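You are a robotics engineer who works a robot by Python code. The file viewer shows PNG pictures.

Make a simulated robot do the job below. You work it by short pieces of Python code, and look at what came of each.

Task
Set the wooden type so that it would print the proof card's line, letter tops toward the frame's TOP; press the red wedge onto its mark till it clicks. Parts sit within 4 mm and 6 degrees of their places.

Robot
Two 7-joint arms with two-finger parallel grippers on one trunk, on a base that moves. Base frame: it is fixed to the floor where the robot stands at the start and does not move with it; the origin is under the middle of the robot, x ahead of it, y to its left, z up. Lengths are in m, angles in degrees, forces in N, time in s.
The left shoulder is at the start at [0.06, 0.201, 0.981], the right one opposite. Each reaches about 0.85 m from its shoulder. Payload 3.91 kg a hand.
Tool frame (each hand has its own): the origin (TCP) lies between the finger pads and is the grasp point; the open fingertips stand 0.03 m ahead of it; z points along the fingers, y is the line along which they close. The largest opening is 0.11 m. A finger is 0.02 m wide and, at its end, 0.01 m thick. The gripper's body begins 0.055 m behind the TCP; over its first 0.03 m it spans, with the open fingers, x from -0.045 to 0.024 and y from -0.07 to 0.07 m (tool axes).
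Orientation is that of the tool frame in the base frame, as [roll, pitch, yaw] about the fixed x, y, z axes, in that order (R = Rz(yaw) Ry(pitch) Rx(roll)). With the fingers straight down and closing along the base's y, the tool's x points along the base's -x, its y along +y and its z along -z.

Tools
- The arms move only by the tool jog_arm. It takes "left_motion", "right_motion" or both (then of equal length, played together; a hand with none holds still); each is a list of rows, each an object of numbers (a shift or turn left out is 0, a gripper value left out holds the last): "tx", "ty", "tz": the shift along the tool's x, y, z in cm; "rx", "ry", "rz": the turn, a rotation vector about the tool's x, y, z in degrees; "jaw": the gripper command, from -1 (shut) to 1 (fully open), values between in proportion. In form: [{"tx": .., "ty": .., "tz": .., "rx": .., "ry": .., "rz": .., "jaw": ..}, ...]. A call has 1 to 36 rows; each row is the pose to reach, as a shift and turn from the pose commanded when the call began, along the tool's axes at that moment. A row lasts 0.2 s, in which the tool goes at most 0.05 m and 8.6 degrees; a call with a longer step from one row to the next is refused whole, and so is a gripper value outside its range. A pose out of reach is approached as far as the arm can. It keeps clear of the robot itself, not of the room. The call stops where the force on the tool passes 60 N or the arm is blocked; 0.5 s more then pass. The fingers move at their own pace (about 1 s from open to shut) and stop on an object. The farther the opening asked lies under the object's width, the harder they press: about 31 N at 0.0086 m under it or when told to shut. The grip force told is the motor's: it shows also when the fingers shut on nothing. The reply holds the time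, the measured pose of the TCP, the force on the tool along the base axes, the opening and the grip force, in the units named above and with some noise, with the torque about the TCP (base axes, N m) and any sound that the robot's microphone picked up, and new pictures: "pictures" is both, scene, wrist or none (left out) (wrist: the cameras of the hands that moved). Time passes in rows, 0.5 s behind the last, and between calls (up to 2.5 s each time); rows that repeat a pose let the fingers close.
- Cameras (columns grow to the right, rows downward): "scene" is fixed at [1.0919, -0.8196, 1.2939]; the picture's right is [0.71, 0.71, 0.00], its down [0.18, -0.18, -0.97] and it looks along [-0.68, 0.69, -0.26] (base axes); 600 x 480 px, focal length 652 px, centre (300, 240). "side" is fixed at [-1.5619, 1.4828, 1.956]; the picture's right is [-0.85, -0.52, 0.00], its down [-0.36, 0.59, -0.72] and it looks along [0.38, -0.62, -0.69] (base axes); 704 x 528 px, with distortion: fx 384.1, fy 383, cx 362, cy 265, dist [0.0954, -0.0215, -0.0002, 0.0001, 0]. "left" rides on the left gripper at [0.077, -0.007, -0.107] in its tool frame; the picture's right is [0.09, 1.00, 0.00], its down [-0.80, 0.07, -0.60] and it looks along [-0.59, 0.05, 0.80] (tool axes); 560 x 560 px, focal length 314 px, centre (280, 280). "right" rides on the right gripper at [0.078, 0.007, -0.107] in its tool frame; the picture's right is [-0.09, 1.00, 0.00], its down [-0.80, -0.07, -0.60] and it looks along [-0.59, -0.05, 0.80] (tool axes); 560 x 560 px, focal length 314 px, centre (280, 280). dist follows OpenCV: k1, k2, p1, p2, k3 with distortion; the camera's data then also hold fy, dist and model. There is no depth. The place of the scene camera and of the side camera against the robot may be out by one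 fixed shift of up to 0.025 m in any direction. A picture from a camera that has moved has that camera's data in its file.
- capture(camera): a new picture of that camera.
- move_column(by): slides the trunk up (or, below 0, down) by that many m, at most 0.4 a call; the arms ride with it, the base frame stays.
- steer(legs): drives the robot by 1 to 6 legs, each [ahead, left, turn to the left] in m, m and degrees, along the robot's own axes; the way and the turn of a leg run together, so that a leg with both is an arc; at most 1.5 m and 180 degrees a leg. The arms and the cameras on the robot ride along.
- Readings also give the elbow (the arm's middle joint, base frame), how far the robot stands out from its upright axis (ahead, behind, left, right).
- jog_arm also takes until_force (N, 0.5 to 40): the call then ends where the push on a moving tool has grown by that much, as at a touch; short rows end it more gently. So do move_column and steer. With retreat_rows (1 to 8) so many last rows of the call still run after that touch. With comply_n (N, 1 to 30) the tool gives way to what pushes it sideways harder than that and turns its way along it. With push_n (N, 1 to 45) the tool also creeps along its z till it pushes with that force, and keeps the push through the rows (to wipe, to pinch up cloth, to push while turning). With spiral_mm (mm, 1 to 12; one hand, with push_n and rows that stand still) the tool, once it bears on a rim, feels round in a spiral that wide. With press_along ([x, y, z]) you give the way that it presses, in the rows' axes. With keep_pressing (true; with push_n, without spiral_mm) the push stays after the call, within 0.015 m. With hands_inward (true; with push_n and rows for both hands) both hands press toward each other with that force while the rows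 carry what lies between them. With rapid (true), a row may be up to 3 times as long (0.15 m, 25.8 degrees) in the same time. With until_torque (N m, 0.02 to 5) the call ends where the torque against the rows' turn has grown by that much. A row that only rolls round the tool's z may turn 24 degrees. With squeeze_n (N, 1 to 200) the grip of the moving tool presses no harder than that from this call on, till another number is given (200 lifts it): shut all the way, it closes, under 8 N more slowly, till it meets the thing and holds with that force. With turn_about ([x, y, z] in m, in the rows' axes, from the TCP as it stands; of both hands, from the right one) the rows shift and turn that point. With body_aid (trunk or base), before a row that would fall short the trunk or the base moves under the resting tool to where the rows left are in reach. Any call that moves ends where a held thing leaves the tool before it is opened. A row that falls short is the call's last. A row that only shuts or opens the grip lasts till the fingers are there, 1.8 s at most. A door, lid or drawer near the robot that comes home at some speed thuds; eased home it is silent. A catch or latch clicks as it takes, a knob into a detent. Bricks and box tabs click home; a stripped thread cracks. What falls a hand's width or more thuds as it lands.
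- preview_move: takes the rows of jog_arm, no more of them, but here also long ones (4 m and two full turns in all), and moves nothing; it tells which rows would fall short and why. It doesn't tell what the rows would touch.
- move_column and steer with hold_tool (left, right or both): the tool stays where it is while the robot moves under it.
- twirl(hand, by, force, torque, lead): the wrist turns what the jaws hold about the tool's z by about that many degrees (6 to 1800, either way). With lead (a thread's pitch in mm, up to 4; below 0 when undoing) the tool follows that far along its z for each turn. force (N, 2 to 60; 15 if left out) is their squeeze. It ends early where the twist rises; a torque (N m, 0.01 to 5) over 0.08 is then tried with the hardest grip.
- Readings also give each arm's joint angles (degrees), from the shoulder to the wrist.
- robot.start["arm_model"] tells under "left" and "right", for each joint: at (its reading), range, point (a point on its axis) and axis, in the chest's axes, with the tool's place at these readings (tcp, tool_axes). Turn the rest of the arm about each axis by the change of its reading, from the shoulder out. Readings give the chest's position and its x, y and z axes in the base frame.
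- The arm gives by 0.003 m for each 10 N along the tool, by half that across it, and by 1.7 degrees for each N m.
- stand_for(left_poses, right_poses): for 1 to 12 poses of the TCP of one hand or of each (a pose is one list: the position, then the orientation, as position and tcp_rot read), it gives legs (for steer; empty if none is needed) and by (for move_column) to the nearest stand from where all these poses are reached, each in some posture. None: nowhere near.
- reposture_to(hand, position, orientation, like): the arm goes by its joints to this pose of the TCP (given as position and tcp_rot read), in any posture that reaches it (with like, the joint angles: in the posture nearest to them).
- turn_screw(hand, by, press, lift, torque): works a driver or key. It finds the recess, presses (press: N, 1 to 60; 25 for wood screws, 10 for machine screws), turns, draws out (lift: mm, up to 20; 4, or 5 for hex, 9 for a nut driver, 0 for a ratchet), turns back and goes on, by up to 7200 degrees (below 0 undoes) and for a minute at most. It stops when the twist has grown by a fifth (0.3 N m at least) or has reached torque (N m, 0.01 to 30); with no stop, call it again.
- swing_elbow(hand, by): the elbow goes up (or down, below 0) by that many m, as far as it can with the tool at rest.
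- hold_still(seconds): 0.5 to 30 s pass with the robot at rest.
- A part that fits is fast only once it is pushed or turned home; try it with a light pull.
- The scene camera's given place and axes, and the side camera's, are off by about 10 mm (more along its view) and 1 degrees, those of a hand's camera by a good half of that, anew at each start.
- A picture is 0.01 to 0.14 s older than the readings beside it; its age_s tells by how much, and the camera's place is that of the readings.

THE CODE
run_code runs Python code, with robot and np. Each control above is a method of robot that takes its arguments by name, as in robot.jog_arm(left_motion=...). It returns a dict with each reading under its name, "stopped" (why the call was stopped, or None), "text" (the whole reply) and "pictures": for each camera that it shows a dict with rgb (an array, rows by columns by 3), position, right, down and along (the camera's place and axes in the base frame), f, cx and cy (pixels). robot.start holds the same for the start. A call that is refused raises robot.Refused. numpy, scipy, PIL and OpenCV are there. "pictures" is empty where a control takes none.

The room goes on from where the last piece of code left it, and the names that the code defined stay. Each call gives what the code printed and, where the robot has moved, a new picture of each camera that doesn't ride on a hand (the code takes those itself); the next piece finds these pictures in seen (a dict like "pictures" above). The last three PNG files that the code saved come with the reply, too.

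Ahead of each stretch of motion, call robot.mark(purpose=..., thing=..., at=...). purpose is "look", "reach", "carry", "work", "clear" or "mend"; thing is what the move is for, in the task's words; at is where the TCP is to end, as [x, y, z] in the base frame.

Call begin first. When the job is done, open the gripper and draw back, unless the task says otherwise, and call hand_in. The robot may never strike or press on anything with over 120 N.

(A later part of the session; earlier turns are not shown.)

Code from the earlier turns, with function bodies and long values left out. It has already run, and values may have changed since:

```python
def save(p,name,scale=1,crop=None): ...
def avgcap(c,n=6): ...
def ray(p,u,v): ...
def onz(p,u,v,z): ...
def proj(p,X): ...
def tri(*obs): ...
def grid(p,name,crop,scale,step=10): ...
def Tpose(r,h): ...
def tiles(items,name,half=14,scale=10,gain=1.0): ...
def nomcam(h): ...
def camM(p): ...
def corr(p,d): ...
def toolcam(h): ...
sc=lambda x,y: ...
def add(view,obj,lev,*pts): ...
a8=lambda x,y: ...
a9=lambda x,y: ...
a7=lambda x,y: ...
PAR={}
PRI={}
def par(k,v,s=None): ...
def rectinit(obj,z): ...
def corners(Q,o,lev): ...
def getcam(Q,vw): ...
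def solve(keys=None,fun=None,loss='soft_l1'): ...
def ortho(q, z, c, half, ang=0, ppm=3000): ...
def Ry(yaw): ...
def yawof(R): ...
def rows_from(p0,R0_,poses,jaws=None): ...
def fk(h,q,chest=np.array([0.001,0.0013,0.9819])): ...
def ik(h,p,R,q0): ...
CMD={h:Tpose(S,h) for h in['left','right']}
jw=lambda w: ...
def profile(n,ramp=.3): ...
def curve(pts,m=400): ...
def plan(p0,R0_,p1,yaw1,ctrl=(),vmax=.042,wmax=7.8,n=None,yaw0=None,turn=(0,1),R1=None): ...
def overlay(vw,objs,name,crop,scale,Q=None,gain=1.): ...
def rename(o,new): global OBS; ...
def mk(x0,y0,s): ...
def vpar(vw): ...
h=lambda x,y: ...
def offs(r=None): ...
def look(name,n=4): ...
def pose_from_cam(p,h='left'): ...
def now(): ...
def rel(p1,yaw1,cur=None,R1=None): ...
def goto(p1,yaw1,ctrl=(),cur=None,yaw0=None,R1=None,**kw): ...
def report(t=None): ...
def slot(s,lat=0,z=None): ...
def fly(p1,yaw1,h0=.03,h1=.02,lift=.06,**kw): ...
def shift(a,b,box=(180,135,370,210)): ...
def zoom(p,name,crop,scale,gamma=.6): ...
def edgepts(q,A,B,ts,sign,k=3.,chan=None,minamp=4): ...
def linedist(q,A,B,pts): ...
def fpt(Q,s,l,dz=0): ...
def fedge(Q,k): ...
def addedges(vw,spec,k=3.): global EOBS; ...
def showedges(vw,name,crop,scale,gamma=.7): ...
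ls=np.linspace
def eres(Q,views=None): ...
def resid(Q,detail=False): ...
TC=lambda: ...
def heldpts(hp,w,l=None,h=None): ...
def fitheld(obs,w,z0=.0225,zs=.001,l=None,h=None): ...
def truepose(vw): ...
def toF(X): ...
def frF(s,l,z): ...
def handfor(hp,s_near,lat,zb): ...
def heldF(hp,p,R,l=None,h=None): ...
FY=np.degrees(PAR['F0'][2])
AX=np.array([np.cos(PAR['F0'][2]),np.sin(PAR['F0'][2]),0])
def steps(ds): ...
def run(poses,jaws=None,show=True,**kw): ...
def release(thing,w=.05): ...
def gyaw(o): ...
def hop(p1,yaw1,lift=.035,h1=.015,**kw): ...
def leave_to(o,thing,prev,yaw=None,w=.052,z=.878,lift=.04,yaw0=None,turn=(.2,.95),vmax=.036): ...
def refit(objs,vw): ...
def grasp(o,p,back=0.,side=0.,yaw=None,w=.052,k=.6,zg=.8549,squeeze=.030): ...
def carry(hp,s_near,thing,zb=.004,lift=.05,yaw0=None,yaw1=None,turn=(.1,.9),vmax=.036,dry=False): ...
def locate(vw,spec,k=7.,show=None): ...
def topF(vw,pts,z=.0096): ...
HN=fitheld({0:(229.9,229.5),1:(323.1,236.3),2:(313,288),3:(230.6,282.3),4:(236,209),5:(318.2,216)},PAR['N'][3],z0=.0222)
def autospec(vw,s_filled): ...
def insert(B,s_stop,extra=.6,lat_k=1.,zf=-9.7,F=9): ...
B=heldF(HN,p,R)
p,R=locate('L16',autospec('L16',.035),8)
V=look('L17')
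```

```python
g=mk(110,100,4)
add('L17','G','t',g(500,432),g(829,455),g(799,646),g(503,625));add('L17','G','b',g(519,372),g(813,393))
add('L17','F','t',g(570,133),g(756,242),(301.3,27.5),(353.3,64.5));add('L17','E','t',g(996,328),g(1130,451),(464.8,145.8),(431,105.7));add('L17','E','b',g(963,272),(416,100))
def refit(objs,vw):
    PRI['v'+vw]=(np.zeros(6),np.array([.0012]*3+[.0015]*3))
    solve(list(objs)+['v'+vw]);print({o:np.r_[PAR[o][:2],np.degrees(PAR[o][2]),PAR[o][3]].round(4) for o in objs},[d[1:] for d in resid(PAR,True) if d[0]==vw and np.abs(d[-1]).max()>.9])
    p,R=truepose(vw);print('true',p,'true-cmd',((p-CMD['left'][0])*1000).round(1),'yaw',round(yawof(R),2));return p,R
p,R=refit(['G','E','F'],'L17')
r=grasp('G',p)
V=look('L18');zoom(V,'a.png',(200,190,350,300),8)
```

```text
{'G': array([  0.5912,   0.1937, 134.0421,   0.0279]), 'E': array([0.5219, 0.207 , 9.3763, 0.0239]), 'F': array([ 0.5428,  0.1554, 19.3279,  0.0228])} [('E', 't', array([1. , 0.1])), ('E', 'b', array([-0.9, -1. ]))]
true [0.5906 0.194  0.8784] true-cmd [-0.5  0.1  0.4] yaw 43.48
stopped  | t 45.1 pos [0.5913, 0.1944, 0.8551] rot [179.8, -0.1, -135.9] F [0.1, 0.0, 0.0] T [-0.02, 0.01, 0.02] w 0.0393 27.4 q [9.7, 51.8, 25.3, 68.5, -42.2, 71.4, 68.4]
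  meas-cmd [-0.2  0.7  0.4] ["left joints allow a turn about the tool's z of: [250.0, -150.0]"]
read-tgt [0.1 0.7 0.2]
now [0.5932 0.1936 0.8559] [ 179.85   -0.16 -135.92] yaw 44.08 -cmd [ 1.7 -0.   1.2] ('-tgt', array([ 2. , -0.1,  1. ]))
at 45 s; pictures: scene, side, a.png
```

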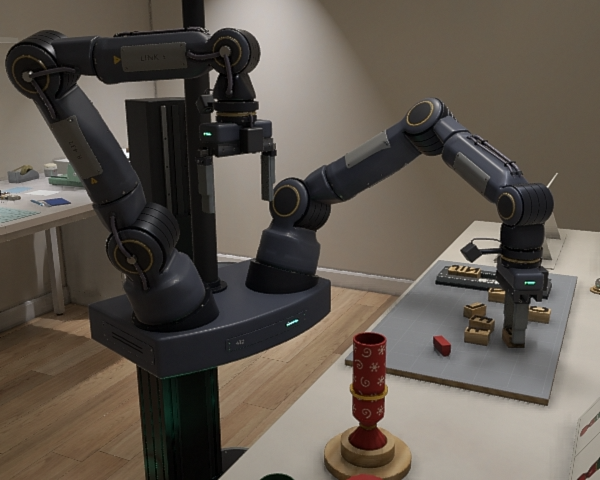

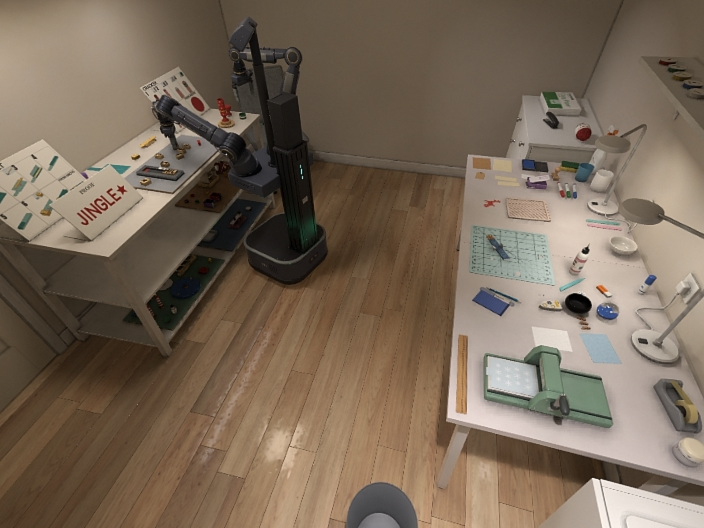

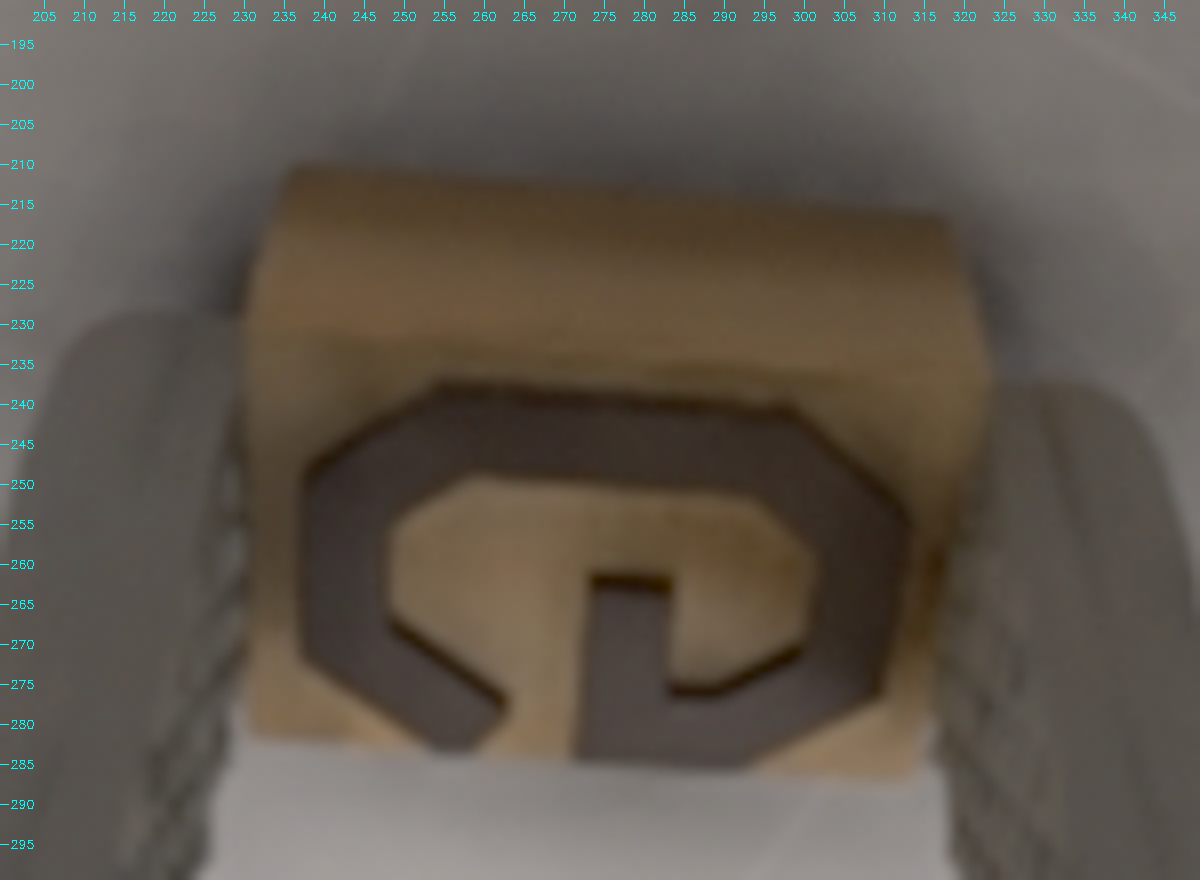

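```python
HG=fitheld({0:(229.9,230.5),1:(323.4,237.5),2:(313.7,287.3),3:(230.3,281.8),4:(235.7,210),5:(318,216.6)},PAR['G'][3],z0=.0225)
tp=carry(HG,.0637+.005,'the G type block',lift=.055)
V=look('L19')
p,R=locate('L19',autospec('L19',.064),8);B=heldF(HG,p,R);showedges('L19','a.png',(110,0,450,380),3)
```

```text
held mm [-0.1  -0.07 22.3 ] deg [ 0.1   0.68 -0.03] w 27.78 res [ 0.2 -0.2 -0.2 -0.2 -0.3  0.   0.3  0.  -0.5  0.2  0.6  0.1]
stopped  | t 48.8 pos [0.4019, 0.4397, 0.8776] rot [180.0, 0.1, -160.8] F [0.6, 0.2, -1.3] T [0.02, -0.05, 0.03] w 0.0393 28.3 q [52.3, 21.4, 30.2, 97.9, -34.3, 59.1, 11.6]
  meas-cmd [0.5 1.1 0.6] ["left joints allow a turn about the tool's z of: [200.0, -170.0]"]
now [0.4018 0.4395 0.8761] [ 179.76    0.03 -160.73] yaw 19.27 -cmd [ 0.4  1.  -0.9] ('-tgt', array([ 0.4,  1. , -0.9]))
L19 n 73 rms 0.24 true-cam mm [ 0.2 -0.4  1.7] true-cmd [0.5 0.6 0.8] yaw 19.24
bottom: near s [69.5 69.4] far s [97.3 97.2] lat [-19.4  20.4  20.5 -19.3] mid 0.54 z [4.9 5.  4.7 4.6]
at 49 s; pictures: scene, side, a.png
```

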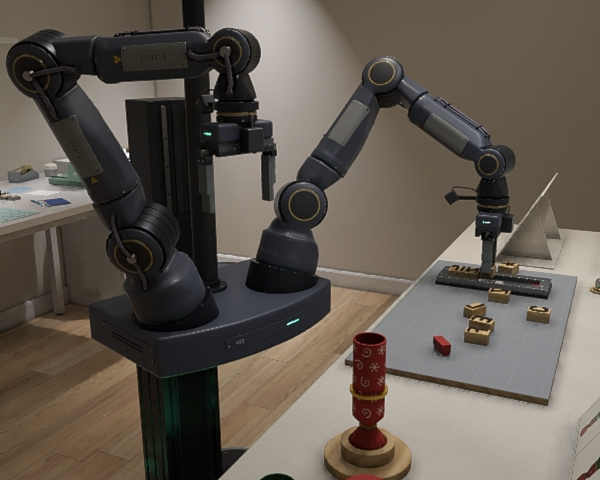

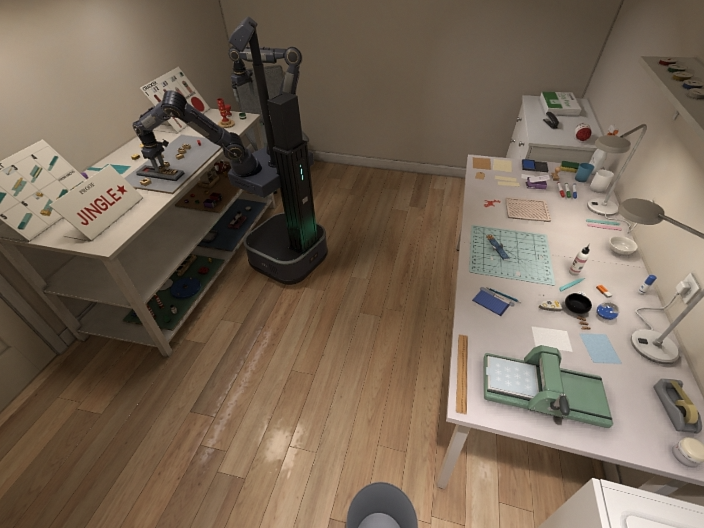

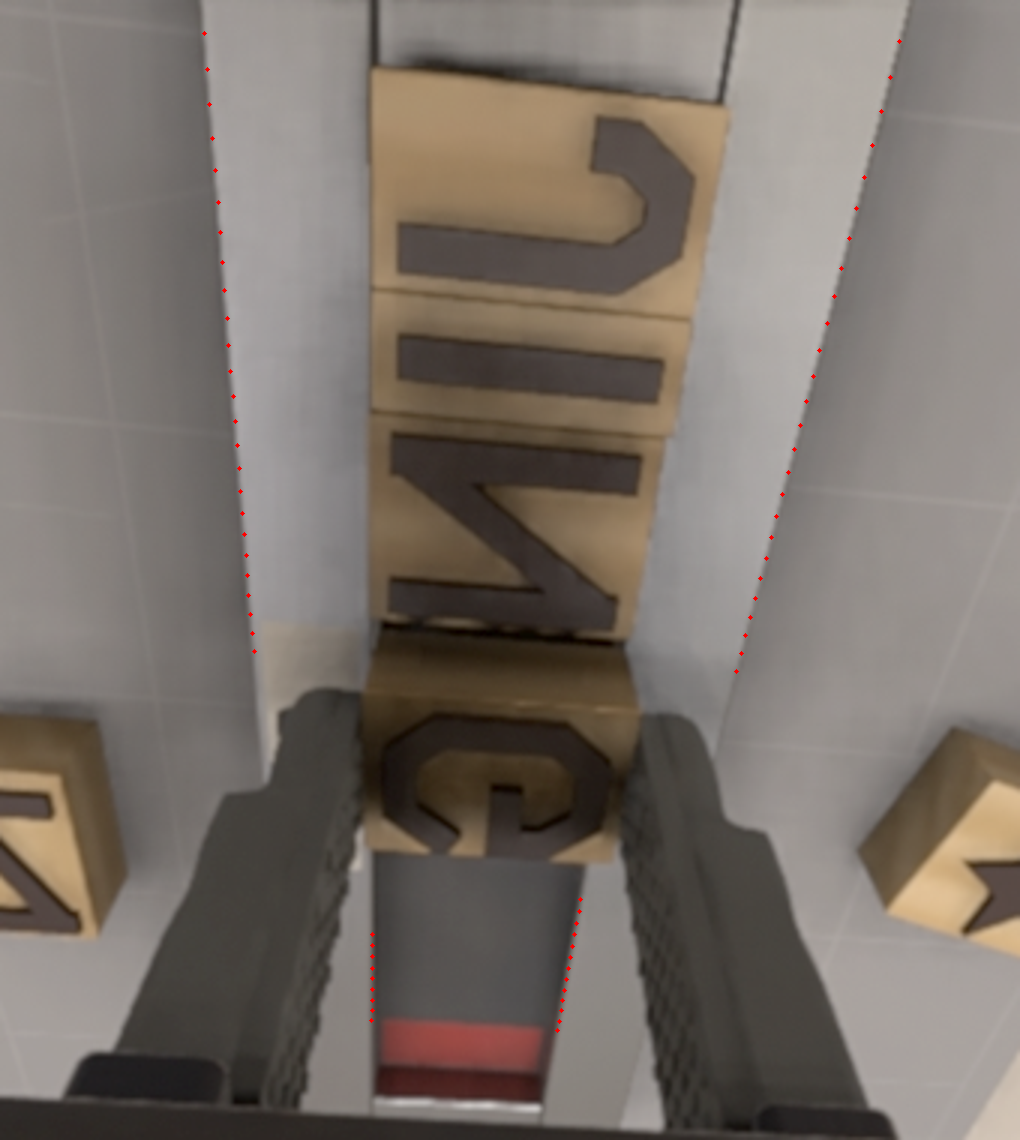

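```python
g=mk(110,0,3)
e=topF('L19',[g(373,67),g(729,106),g(371,289),g(692,320),g(370,410),g(668,436),g(370,622),g(629,641)]);print(e)
s_stop=e[-2:,0].mean();print('gap',B[4:6,0].mean()-s_stop)
assert 3<B[4:6,0].mean()-s_stop<9
r=insert(B,s_stop,extra=.4,lat_k=.7,zf=-10.1)
V=look('L20');p,R=locate('L20',autospec('L20',.064),8);heldF(HG,p,R);showedges('L20','a.png',(110,0,450,380),3)
```

```text
[[  0.5 -19.7]
 [  0.4  20.1]
 [ 21.8 -19.9]
 [ 21.7  20.3]
 [ 35.8 -20. ]
 [ 35.5  19.9]
 [ 65.8 -20. ]
 [ 65.4  19.6]]
gap 3.860274794990744
stopped  | t 51.0 pos [0.3995, 0.4367, 0.8643] rot [180.0, 0.1, -160.8] F [-1.0, 0.4, 4.3] T [-0.05, 0.07, 0.02] w 0.0393 28.3 q [52.3, 22.2, 29.4, 99.6, -35.2, 56.8, 12.4]
  meas-cmd [ 2.  -0.1  2.6] ["left joints allow a turn about the tool's z of: [200.0, -170.0]"]
L20 n 75 rms 0.23 true-cam mm [-0.4  1.3  0.6] true-cmd [1.2 0.2 1.8] yaw 19.23
bottom: near s [65.8 65.7] far s [93.5 93.4] lat [-20.4  19.5  19.5 -20.3] mid -0.43 z [-9.4 -9.3 -9.6 -9.7]
at 51 s; pictures: scene, side, a.png
```

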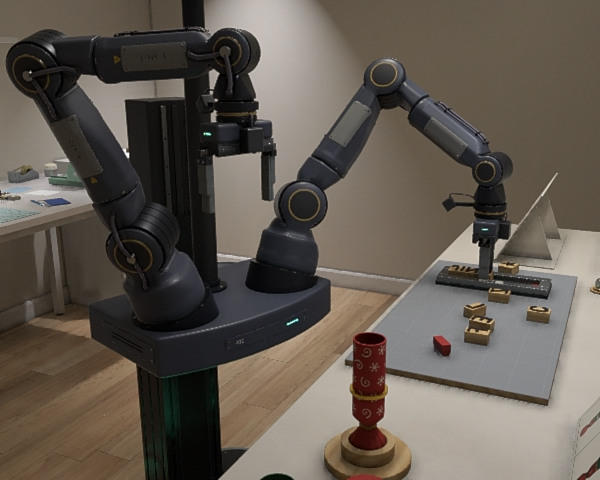

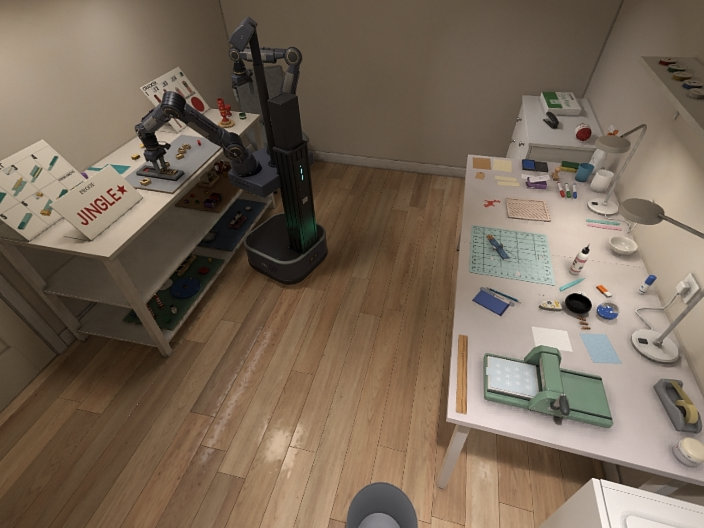

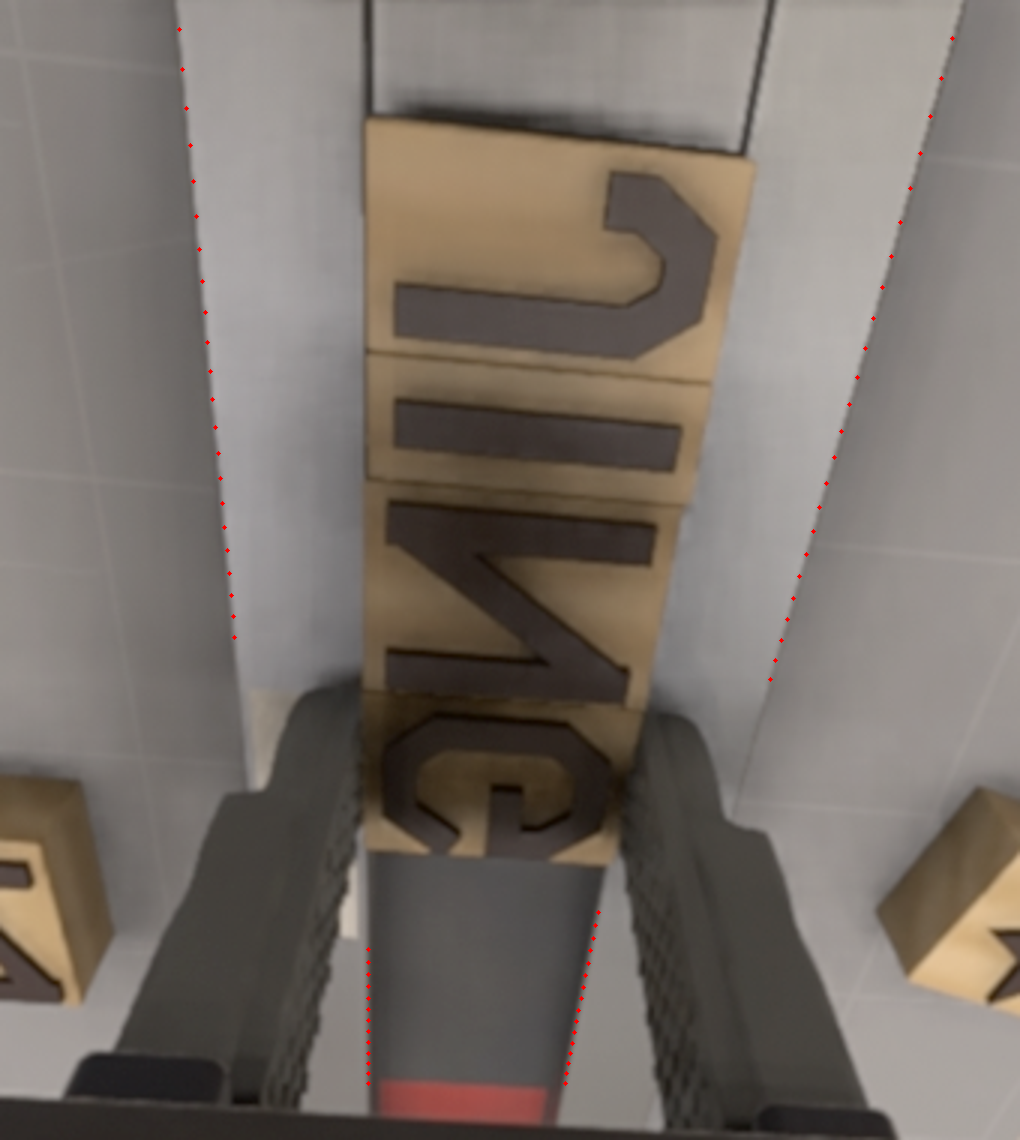

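```python
yL=np.degrees(PAR['L'][2])-90;print(yL)
b=PAR['L'];tpL=frF(.105,0,.032)
seq=[((b[0],b[1],.878),yL),((b[0],b[1],.855),yL),((.45,.35,.9),-85),(tpL+[0,0,.014],FY-180),(tpL,FY-180)]
r=robot.preview_move(left_motion=rows_from(*CMD['left'],[(p_,Ry(y)) for p_,y in seq[:3]]));print(r['text'])
rows=rows_from(*CMD['left'],[(p_,Ry(y)) for p_,y in seq]);print(rows[-1])
for x in rows[-2:]:
    if x['rz']<0: x['rz']+=360
r=robot.preview_move(left_motion=rows);print(r['text'])
assert 'every row is in reach' in r['text']
CMD['left']=(CMD['left'][0]+[.0005,0,.0004],CMD['left'][1])
r=leave_to('L','the L type block','the G type block',yaw=yL,w=.052,lift=.045);report()
V=look('L21');overlay('L21',['L','E','F'],'a.png',(110,100,420,330),4,gain=1.4);save(V,'b.png',2)
```

```text
-10.147782414168503
every row is in reach
{'tx': -2.6541, 'ty': 0.0269, 'tz': -0.1354, 'rx': 0.0, 'ry': 0.0, 'rz': 180.0}
every row is in reach
stopped  | t 52.2 pos [0.3999, 0.4362, 0.8645] rot [180.0, 0.0, -160.8] F [0.3, -0.3, -0.4] T [-0.02, 0.01, 0.0] w 0.0503 0.0 q [52.1, 22.2, 29.3, 99.6, -35.2, 56.9, 12.6]
  meas-cmd [ 1.9 -0.6  2.4] ["left joints allow a turn about the tool's z of: [200.0, -170.0]"]
stopped  | t 54.6 pos [0.4762, 0.2581, 0.8787] rot [179.9, -0.2, 170.0] F [-0.8, 0.4, -0.1] T [-0.02, -0.02, 0.02] w 0.0521 0.0 q [28.4, 32.8, 36.1, 96.7, -43.7, 65.1, 15.8]
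  meas-cmd [-0.8 -1.4  0.7] ["left joints allow a turn about the tool's z of: [200.0, -170.0]"]
now [0.4768 0.26   0.8786] [179.91  -0.33 169.96] yaw -10.04 -cmd [-0.3  0.5  0.6]
at 55 s; pictures: scene, side, a.png, b.png
```

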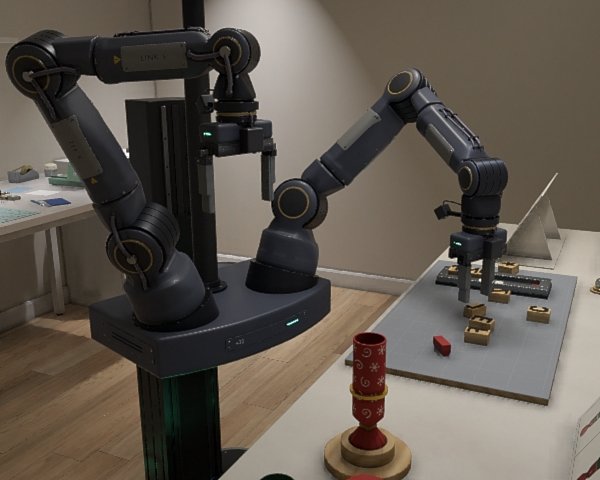

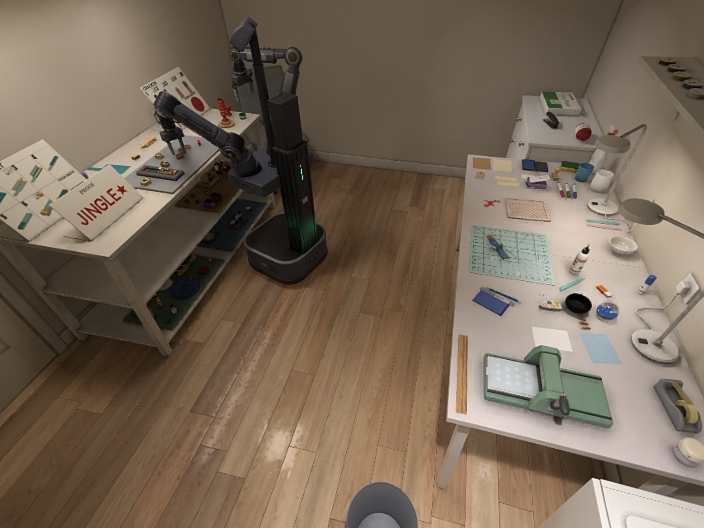

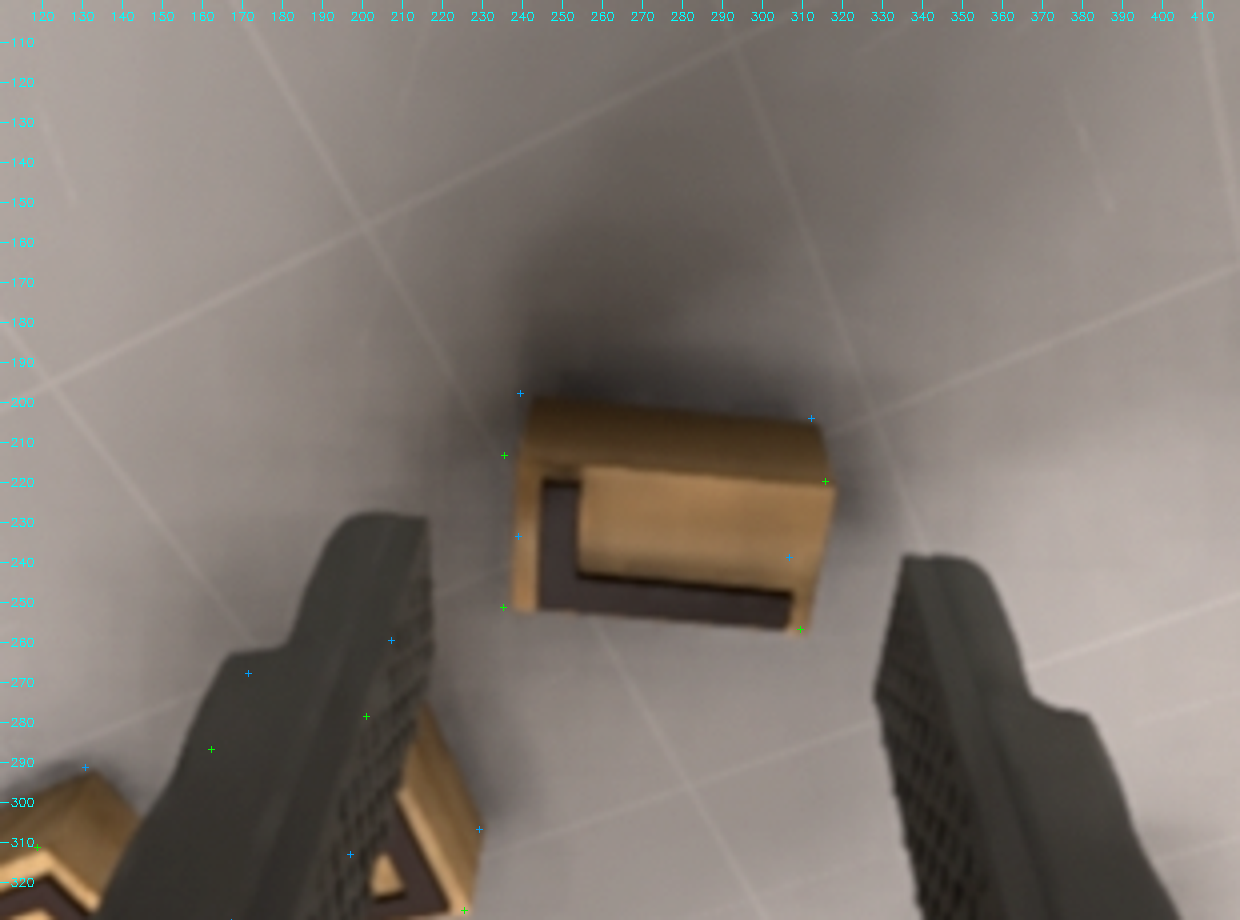

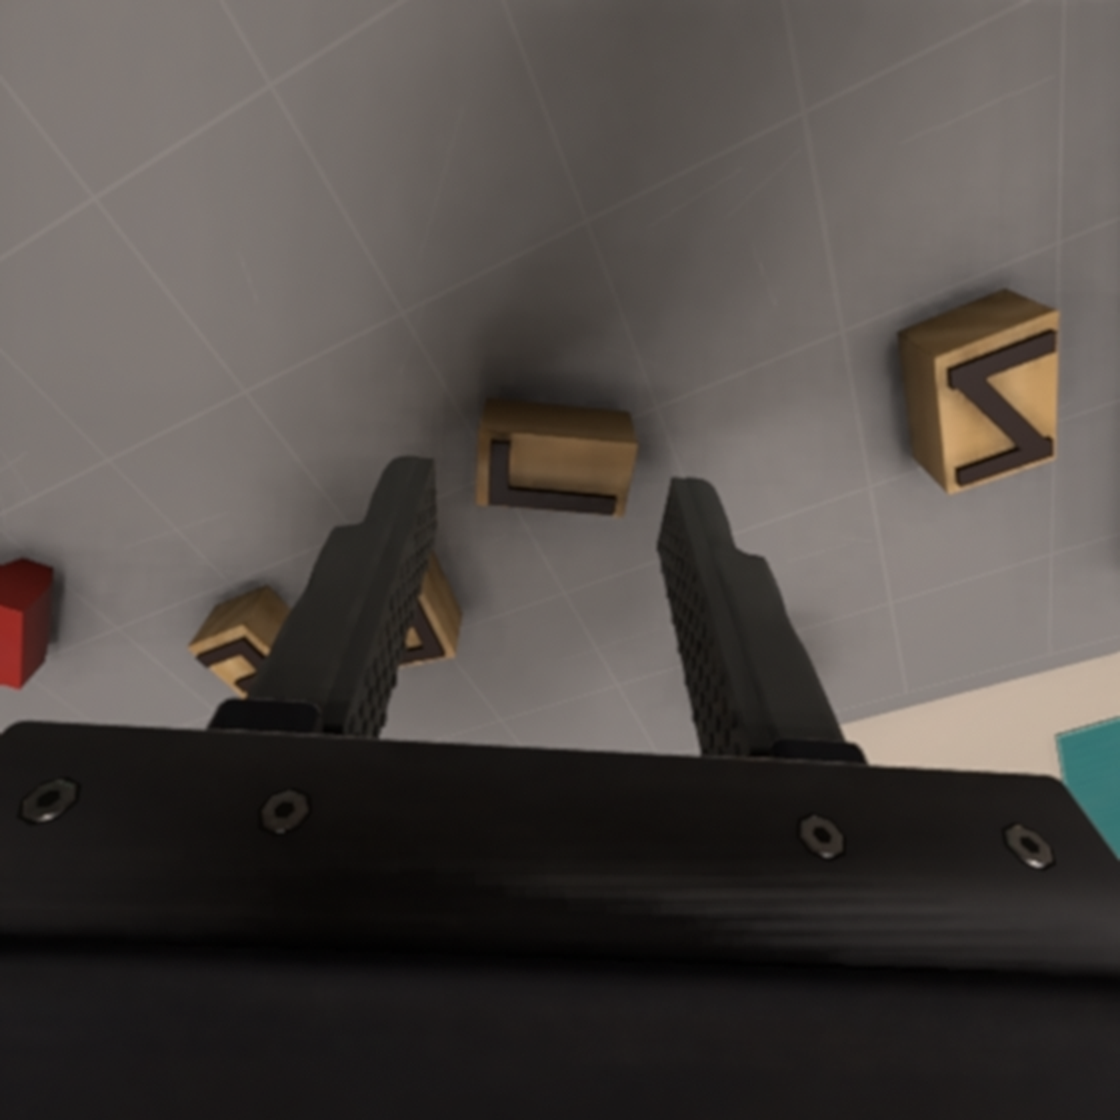

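```python
g=mk(110,100,4)
add('L21','L','t',g(516,460),g(837,488),g(810,633),g(511,610));add('L21','L','b',g(530,397),g(821,423))
add('L21','Z','t',(467.5,178.5),(529.3,154.5),(526.5,227.5),(474,246.3));add('L21','Z','b',(448.5,166),(503,144.5))
add('L21','E','t',g(468,913));add('L21','F','t',(95,324));add('L21','F','b',g(90,770))
p,R=refit(['L','E','F','Z'],'L21')
yL=np.degrees(PAR['L'][2])-90
r=grasp('L',p,back=-.001,yaw=yL)
V=look('L22');zoom(V,'a.png',(200,190,350,300),8)
```

```text
{'L': array([ 0.4769,  0.2595, 79.5356,  0.0217]), 'E': array([0.5219, 0.207 , 9.3114, 0.0238]), 'F': array([ 0.5428,  0.1554, 19.4057,  0.0227]), 'Z': array([ 0.4688,  0.368 , 19.3532,  0.0257])} [('Z', 't', array([0.8, 1.2])), ('Z', 'b', array([ 0.1, -1.2])), ('E', 't', array([1. , 0.3])), ('F', 't', array([-2.1, -0.6])), ('F', 'b', array([1. , 0.2]))]
true [0.4758 0.2586 0.8785] true-cmd [-1.2 -0.9  0.5] yaw -10.03
stopped  | t 56.5 pos [0.476, 0.2614, 0.8561] rot [179.8, 0.2, 169.6] F [0.1, -0.6, -0.2] T [-0.01, -0.01, -0.01] w 0.0393 28.0 q [28.8, 34.5, 34.6, 98.4, -45.8, 61.3, 16.5]
  meas-cmd [-0.6  1.2  1.5] ["left joints allow a turn about the tool's z of: [200.0, -240.0]"]
read-tgt [0.1 1.8 1.2]
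now [0.476  0.2613 0.8565] [179.88   0.28 169.48] yaw -10.52 -cmd [-0.6  1.2  1.9] ('-tgt', array([0.2, 1.7, 1.6]))
at 57 s; pictures: scene, side, a.png
```

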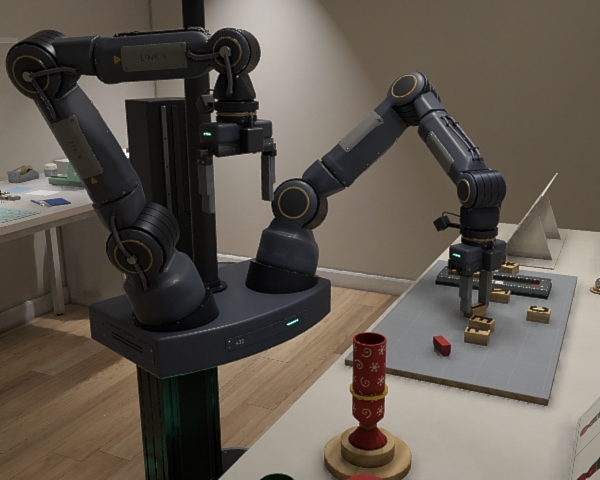

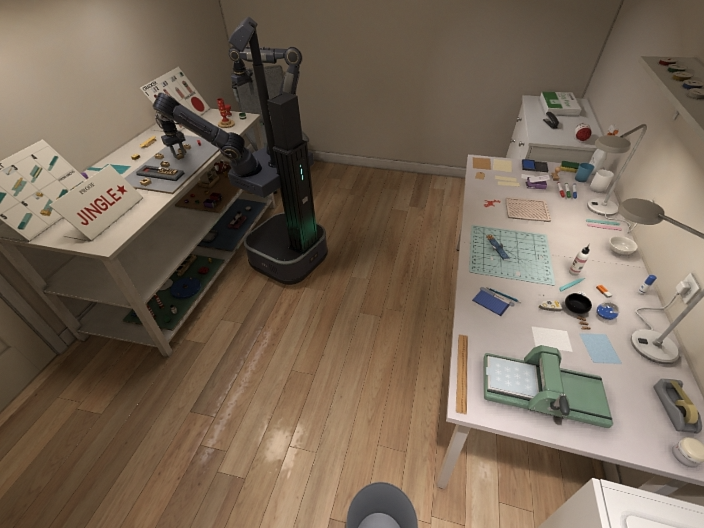

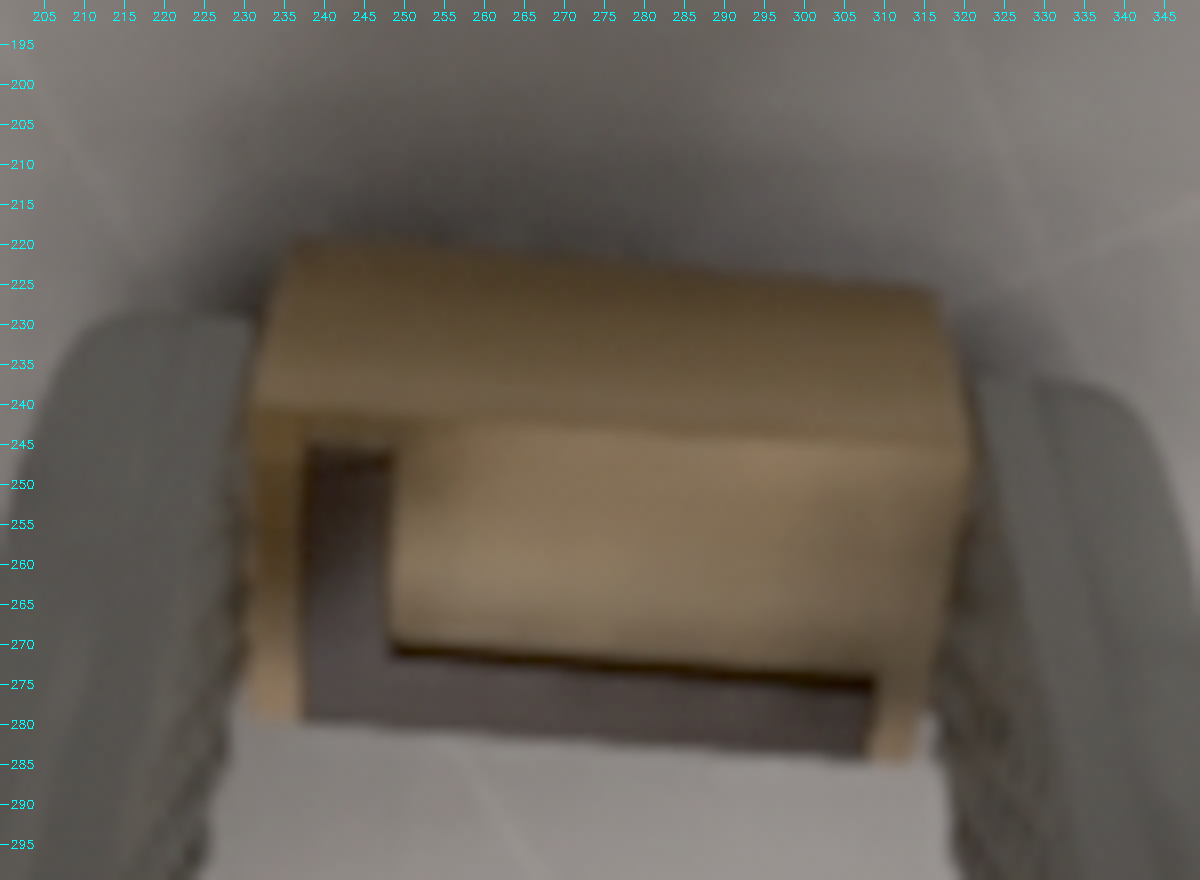

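```python
HL=fitheld({0:(230.8,239.7),1:(321,246.5),2:(313.5,285.2),3:(230.7,279.8),4:(236,219.2),5:(316.4,225.8)},PAR['L'][3],z0=.0236)
def handfor(hp,s_near,lat,zb,yaw=None,l=None,h=None):
    R=Ry(FY if yaw is None else yaw);B=heldpts(hp,hp[6],l,h)[4:]@R.T;Bf=toF(B+frF(0,0,0))
    return frF(s_near-np.sort(Bf[:,0])[:2].mean(),lat-Bf[:,1].mean(),zb-Bf[:,2].mean()),R
def carry(hp,s_near,thing,zb=.004,lift=.05,yaw0=None,yaw1=None,turn=(.1,.9),vmax=.036,dry=False):
    y1=FY if yaw1 is None else yaw1;tp,tR=handfor(hp,s_near,0,zb,y1)
    a=tp+[0,0,.009]+AX*.002
    path=hop(a,y1,lift=lift,h1=.014,turn=turn,vmax=vmax,yaw0=yaw0)
    path+=[(tp+(a-tp)*f,Ry(y1)) for f in(.6,.25,0,0)]
    if dry: return path
    robot.mark(purpose='carry',thing=thing,at=list(tp-[0,0,.014]))
    r=run(path);report(tp);return tp
def bigturn(p1,yaw1,lift,h1=.014,yaw0=None,wmax=8.2,lead=2,tail=1):
    "lift, then a flowing carry whose turn is spread evenly"
    y0=yawof(CMD['left'][1]) if yaw0 is None else yaw0
    m=int(np.ceil(abs(yaw1-y0)/wmax))+2;n=m+lead+tail
    wts=np.r_[np.zeros(lead),.33,.67,np.ones(m-4),.67,.33,np.zeros(tail)];ys=y0+(yaw1-y0)*np.cumsum(wts)/wts.sum()
    pts=[p_ for p_,_ in hop(p1,y0,lift=lift,h1=h1,n=n,yaw0=y0)]
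    return [(p_,Ry(y)) for p_,y in zip(pts,ys)]
y1=FY-180;tp,_=handfor(HL,.0925+.006,0,.004,y1);a=tp+[0,0,.010]+AX*.002
path=bigturn(a,y1,.055,lead=3,tail=1)+[(tp+(a-tp)*f,Ry(y1)) for f in(.6,.25,0,0)]
print(len(path),np.array([np.r_[p_,yawof(R_)] for p_,R_ in path]).round(3))
print(robot.preview_move(left_motion=rows_from(*CMD['left'],path))['text'])
```

```text
held mm [-2.48 -0.02 23.47] deg [0.08 0.15 0.08] w 21.91 res [-0.1 -0.1 -0.  -0.  -0.1  0.   0.3 -0.3 -0.4  0.2  0.3  0.1]
29 [[   0.477    0.26     0.856  -10.464]
 [   0.477    0.26     0.858  -10.464]
 [   0.477    0.26     0.862  -10.464]
 [   0.477    0.26     0.869  -13.077]
 [   0.476    0.261    0.877  -18.381]
 [   0.476    0.263    0.888  -26.297]
 [   0.474    0.271    0.898  -34.213]
 [   0.471    0.282    0.903  -42.129]
 [   0.468    0.295    0.906  -50.046]
 [   0.465    0.307    0.908  -57.962]
 [   0.462    0.32     0.909  -65.878]
 [   0.459    0.333    0.909  -73.794]
 [   0.456    0.345    0.909  -81.71 ]
 [   0.453    0.358    0.908  -89.627]
 [   0.45     0.371    0.908  -97.543]
 [   0.447    0.384    0.907 -105.459]
 [   0.444    0.396    0.906 -113.375]
 [   0.44     0.409    0.904 -121.291]
 [   0.438    0.421    0.902 -129.208]
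 [   0.435    0.431    0.9   -137.124]
 [   0.433    0.44     0.897 -145.04 ]
 [   0.432    0.445    0.894 -152.956]
 [   0.431    0.448    0.891 -158.26 ]
 [   0.431    0.449    0.889 -160.873]
 [   0.431    0.449    0.888 -160.873]
 [   0.43     0.448    0.884 -160.873]
 [   0.429    0.448    0.881 -160.873]
 [   0.429    0.448    0.878 -160.873]
 [   0.429    0.448    0.878 -160.873]]
every row is in reach
at 57 s; pictures: scene, side
```

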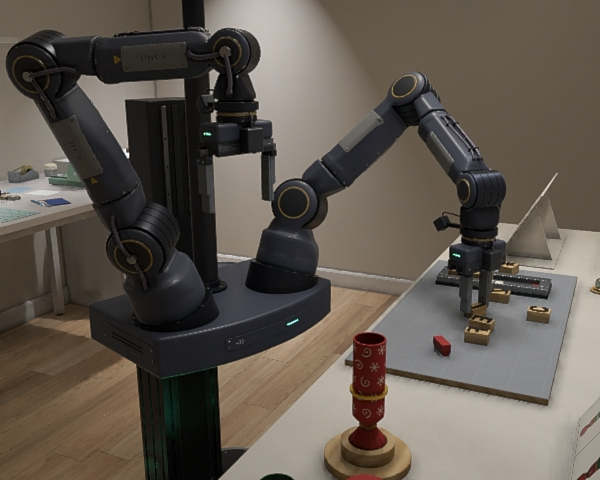

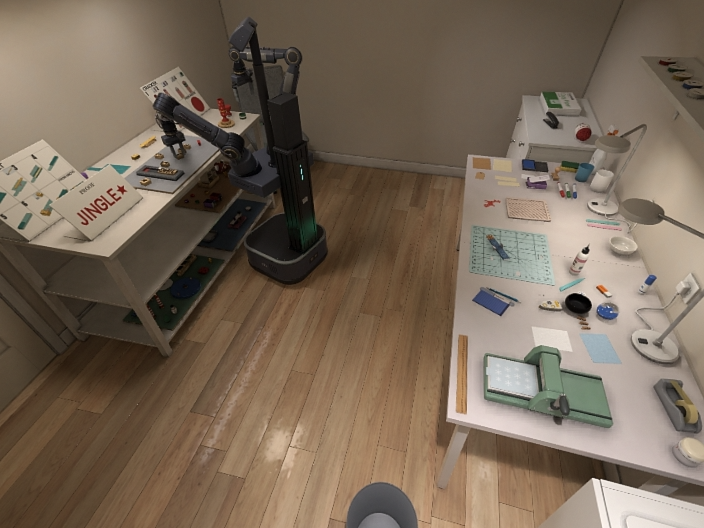

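```python
robot.mark(purpose='carry',thing='the L type block',at=list(tp-[0,0,.014]))
r=run(path);report(tp)
V=look('L23');save(V,'b.png',2)
def revspec(vw):
    q=getcam(PAR,vw);lo=PAR['Fd'][3];li=PAR['Fd'][2];spec={}
    def vis(uv):
        u,v=uv;return 8<u<552 and 8<v<208+(u-230)*.07
    for k in['iR','iL','oR','oL']:
        A,B=fedge(PAR,k);ts=[]
        for t in ls(.01,.99,70):
            s=-lo+2*lo*t+li
            if k[0]=='i' and .168<s<.192:continue
            if k=='iR' and .065<s<.125:continue
            if vis(proj(q,A+(B-A)*t)):ts.append(t)
        if ts:spec[k]=ts
    for k in['oF','iF']:
        A,B=fedge(PAR,k);ts=[t for t in ls(.1,.9,10) if vis(proj(q,A+(B-A)*t))]
        if ts:spec[k]=ts
    return spec
p,R=locate('L23',revspec('L23'),8);B=heldF(HL,p,R);showedges('L23','a.png',(110,0,450,380),3)
```

```text
stopped  | t 62.4 pos [0.4294, 0.4491, 0.8782] rot [179.9, 0.0, 19.1] F [-0.5, 0.0, 0.2] T [0.0, 0.01, -0.03] w 0.0393 27.9 q [70.3, 37.3, 64.1, 91.0, -55.4, 74.4, -155.8]
  meas-cmd [0.4 1.1 0.1] ["left joints allow a turn about the tool's z of: [20.0, -350.0]"]
now [0.4305 0.4487 0.8783] [179.9   -0.04  19.1 ] yaw -160.9 -cmd [1.5 0.7 0.1] ('-tgt', array([1.5, 0.7, 0.1]))
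L23 n 79 rms 0.27 true-cam mm [-0.3  0.6 -0.1] true-cmd [1.3 1.3 0. ] yaw -160.89
bottom: near s [122.1 122. ] far s [100.2 100.1] lat [ 20.7 -19.1 -19.1  20.7] mid 0.8 z [4. 4. 4. 4.]
at 62 s; pictures: scene, side, b.png, a.png
```

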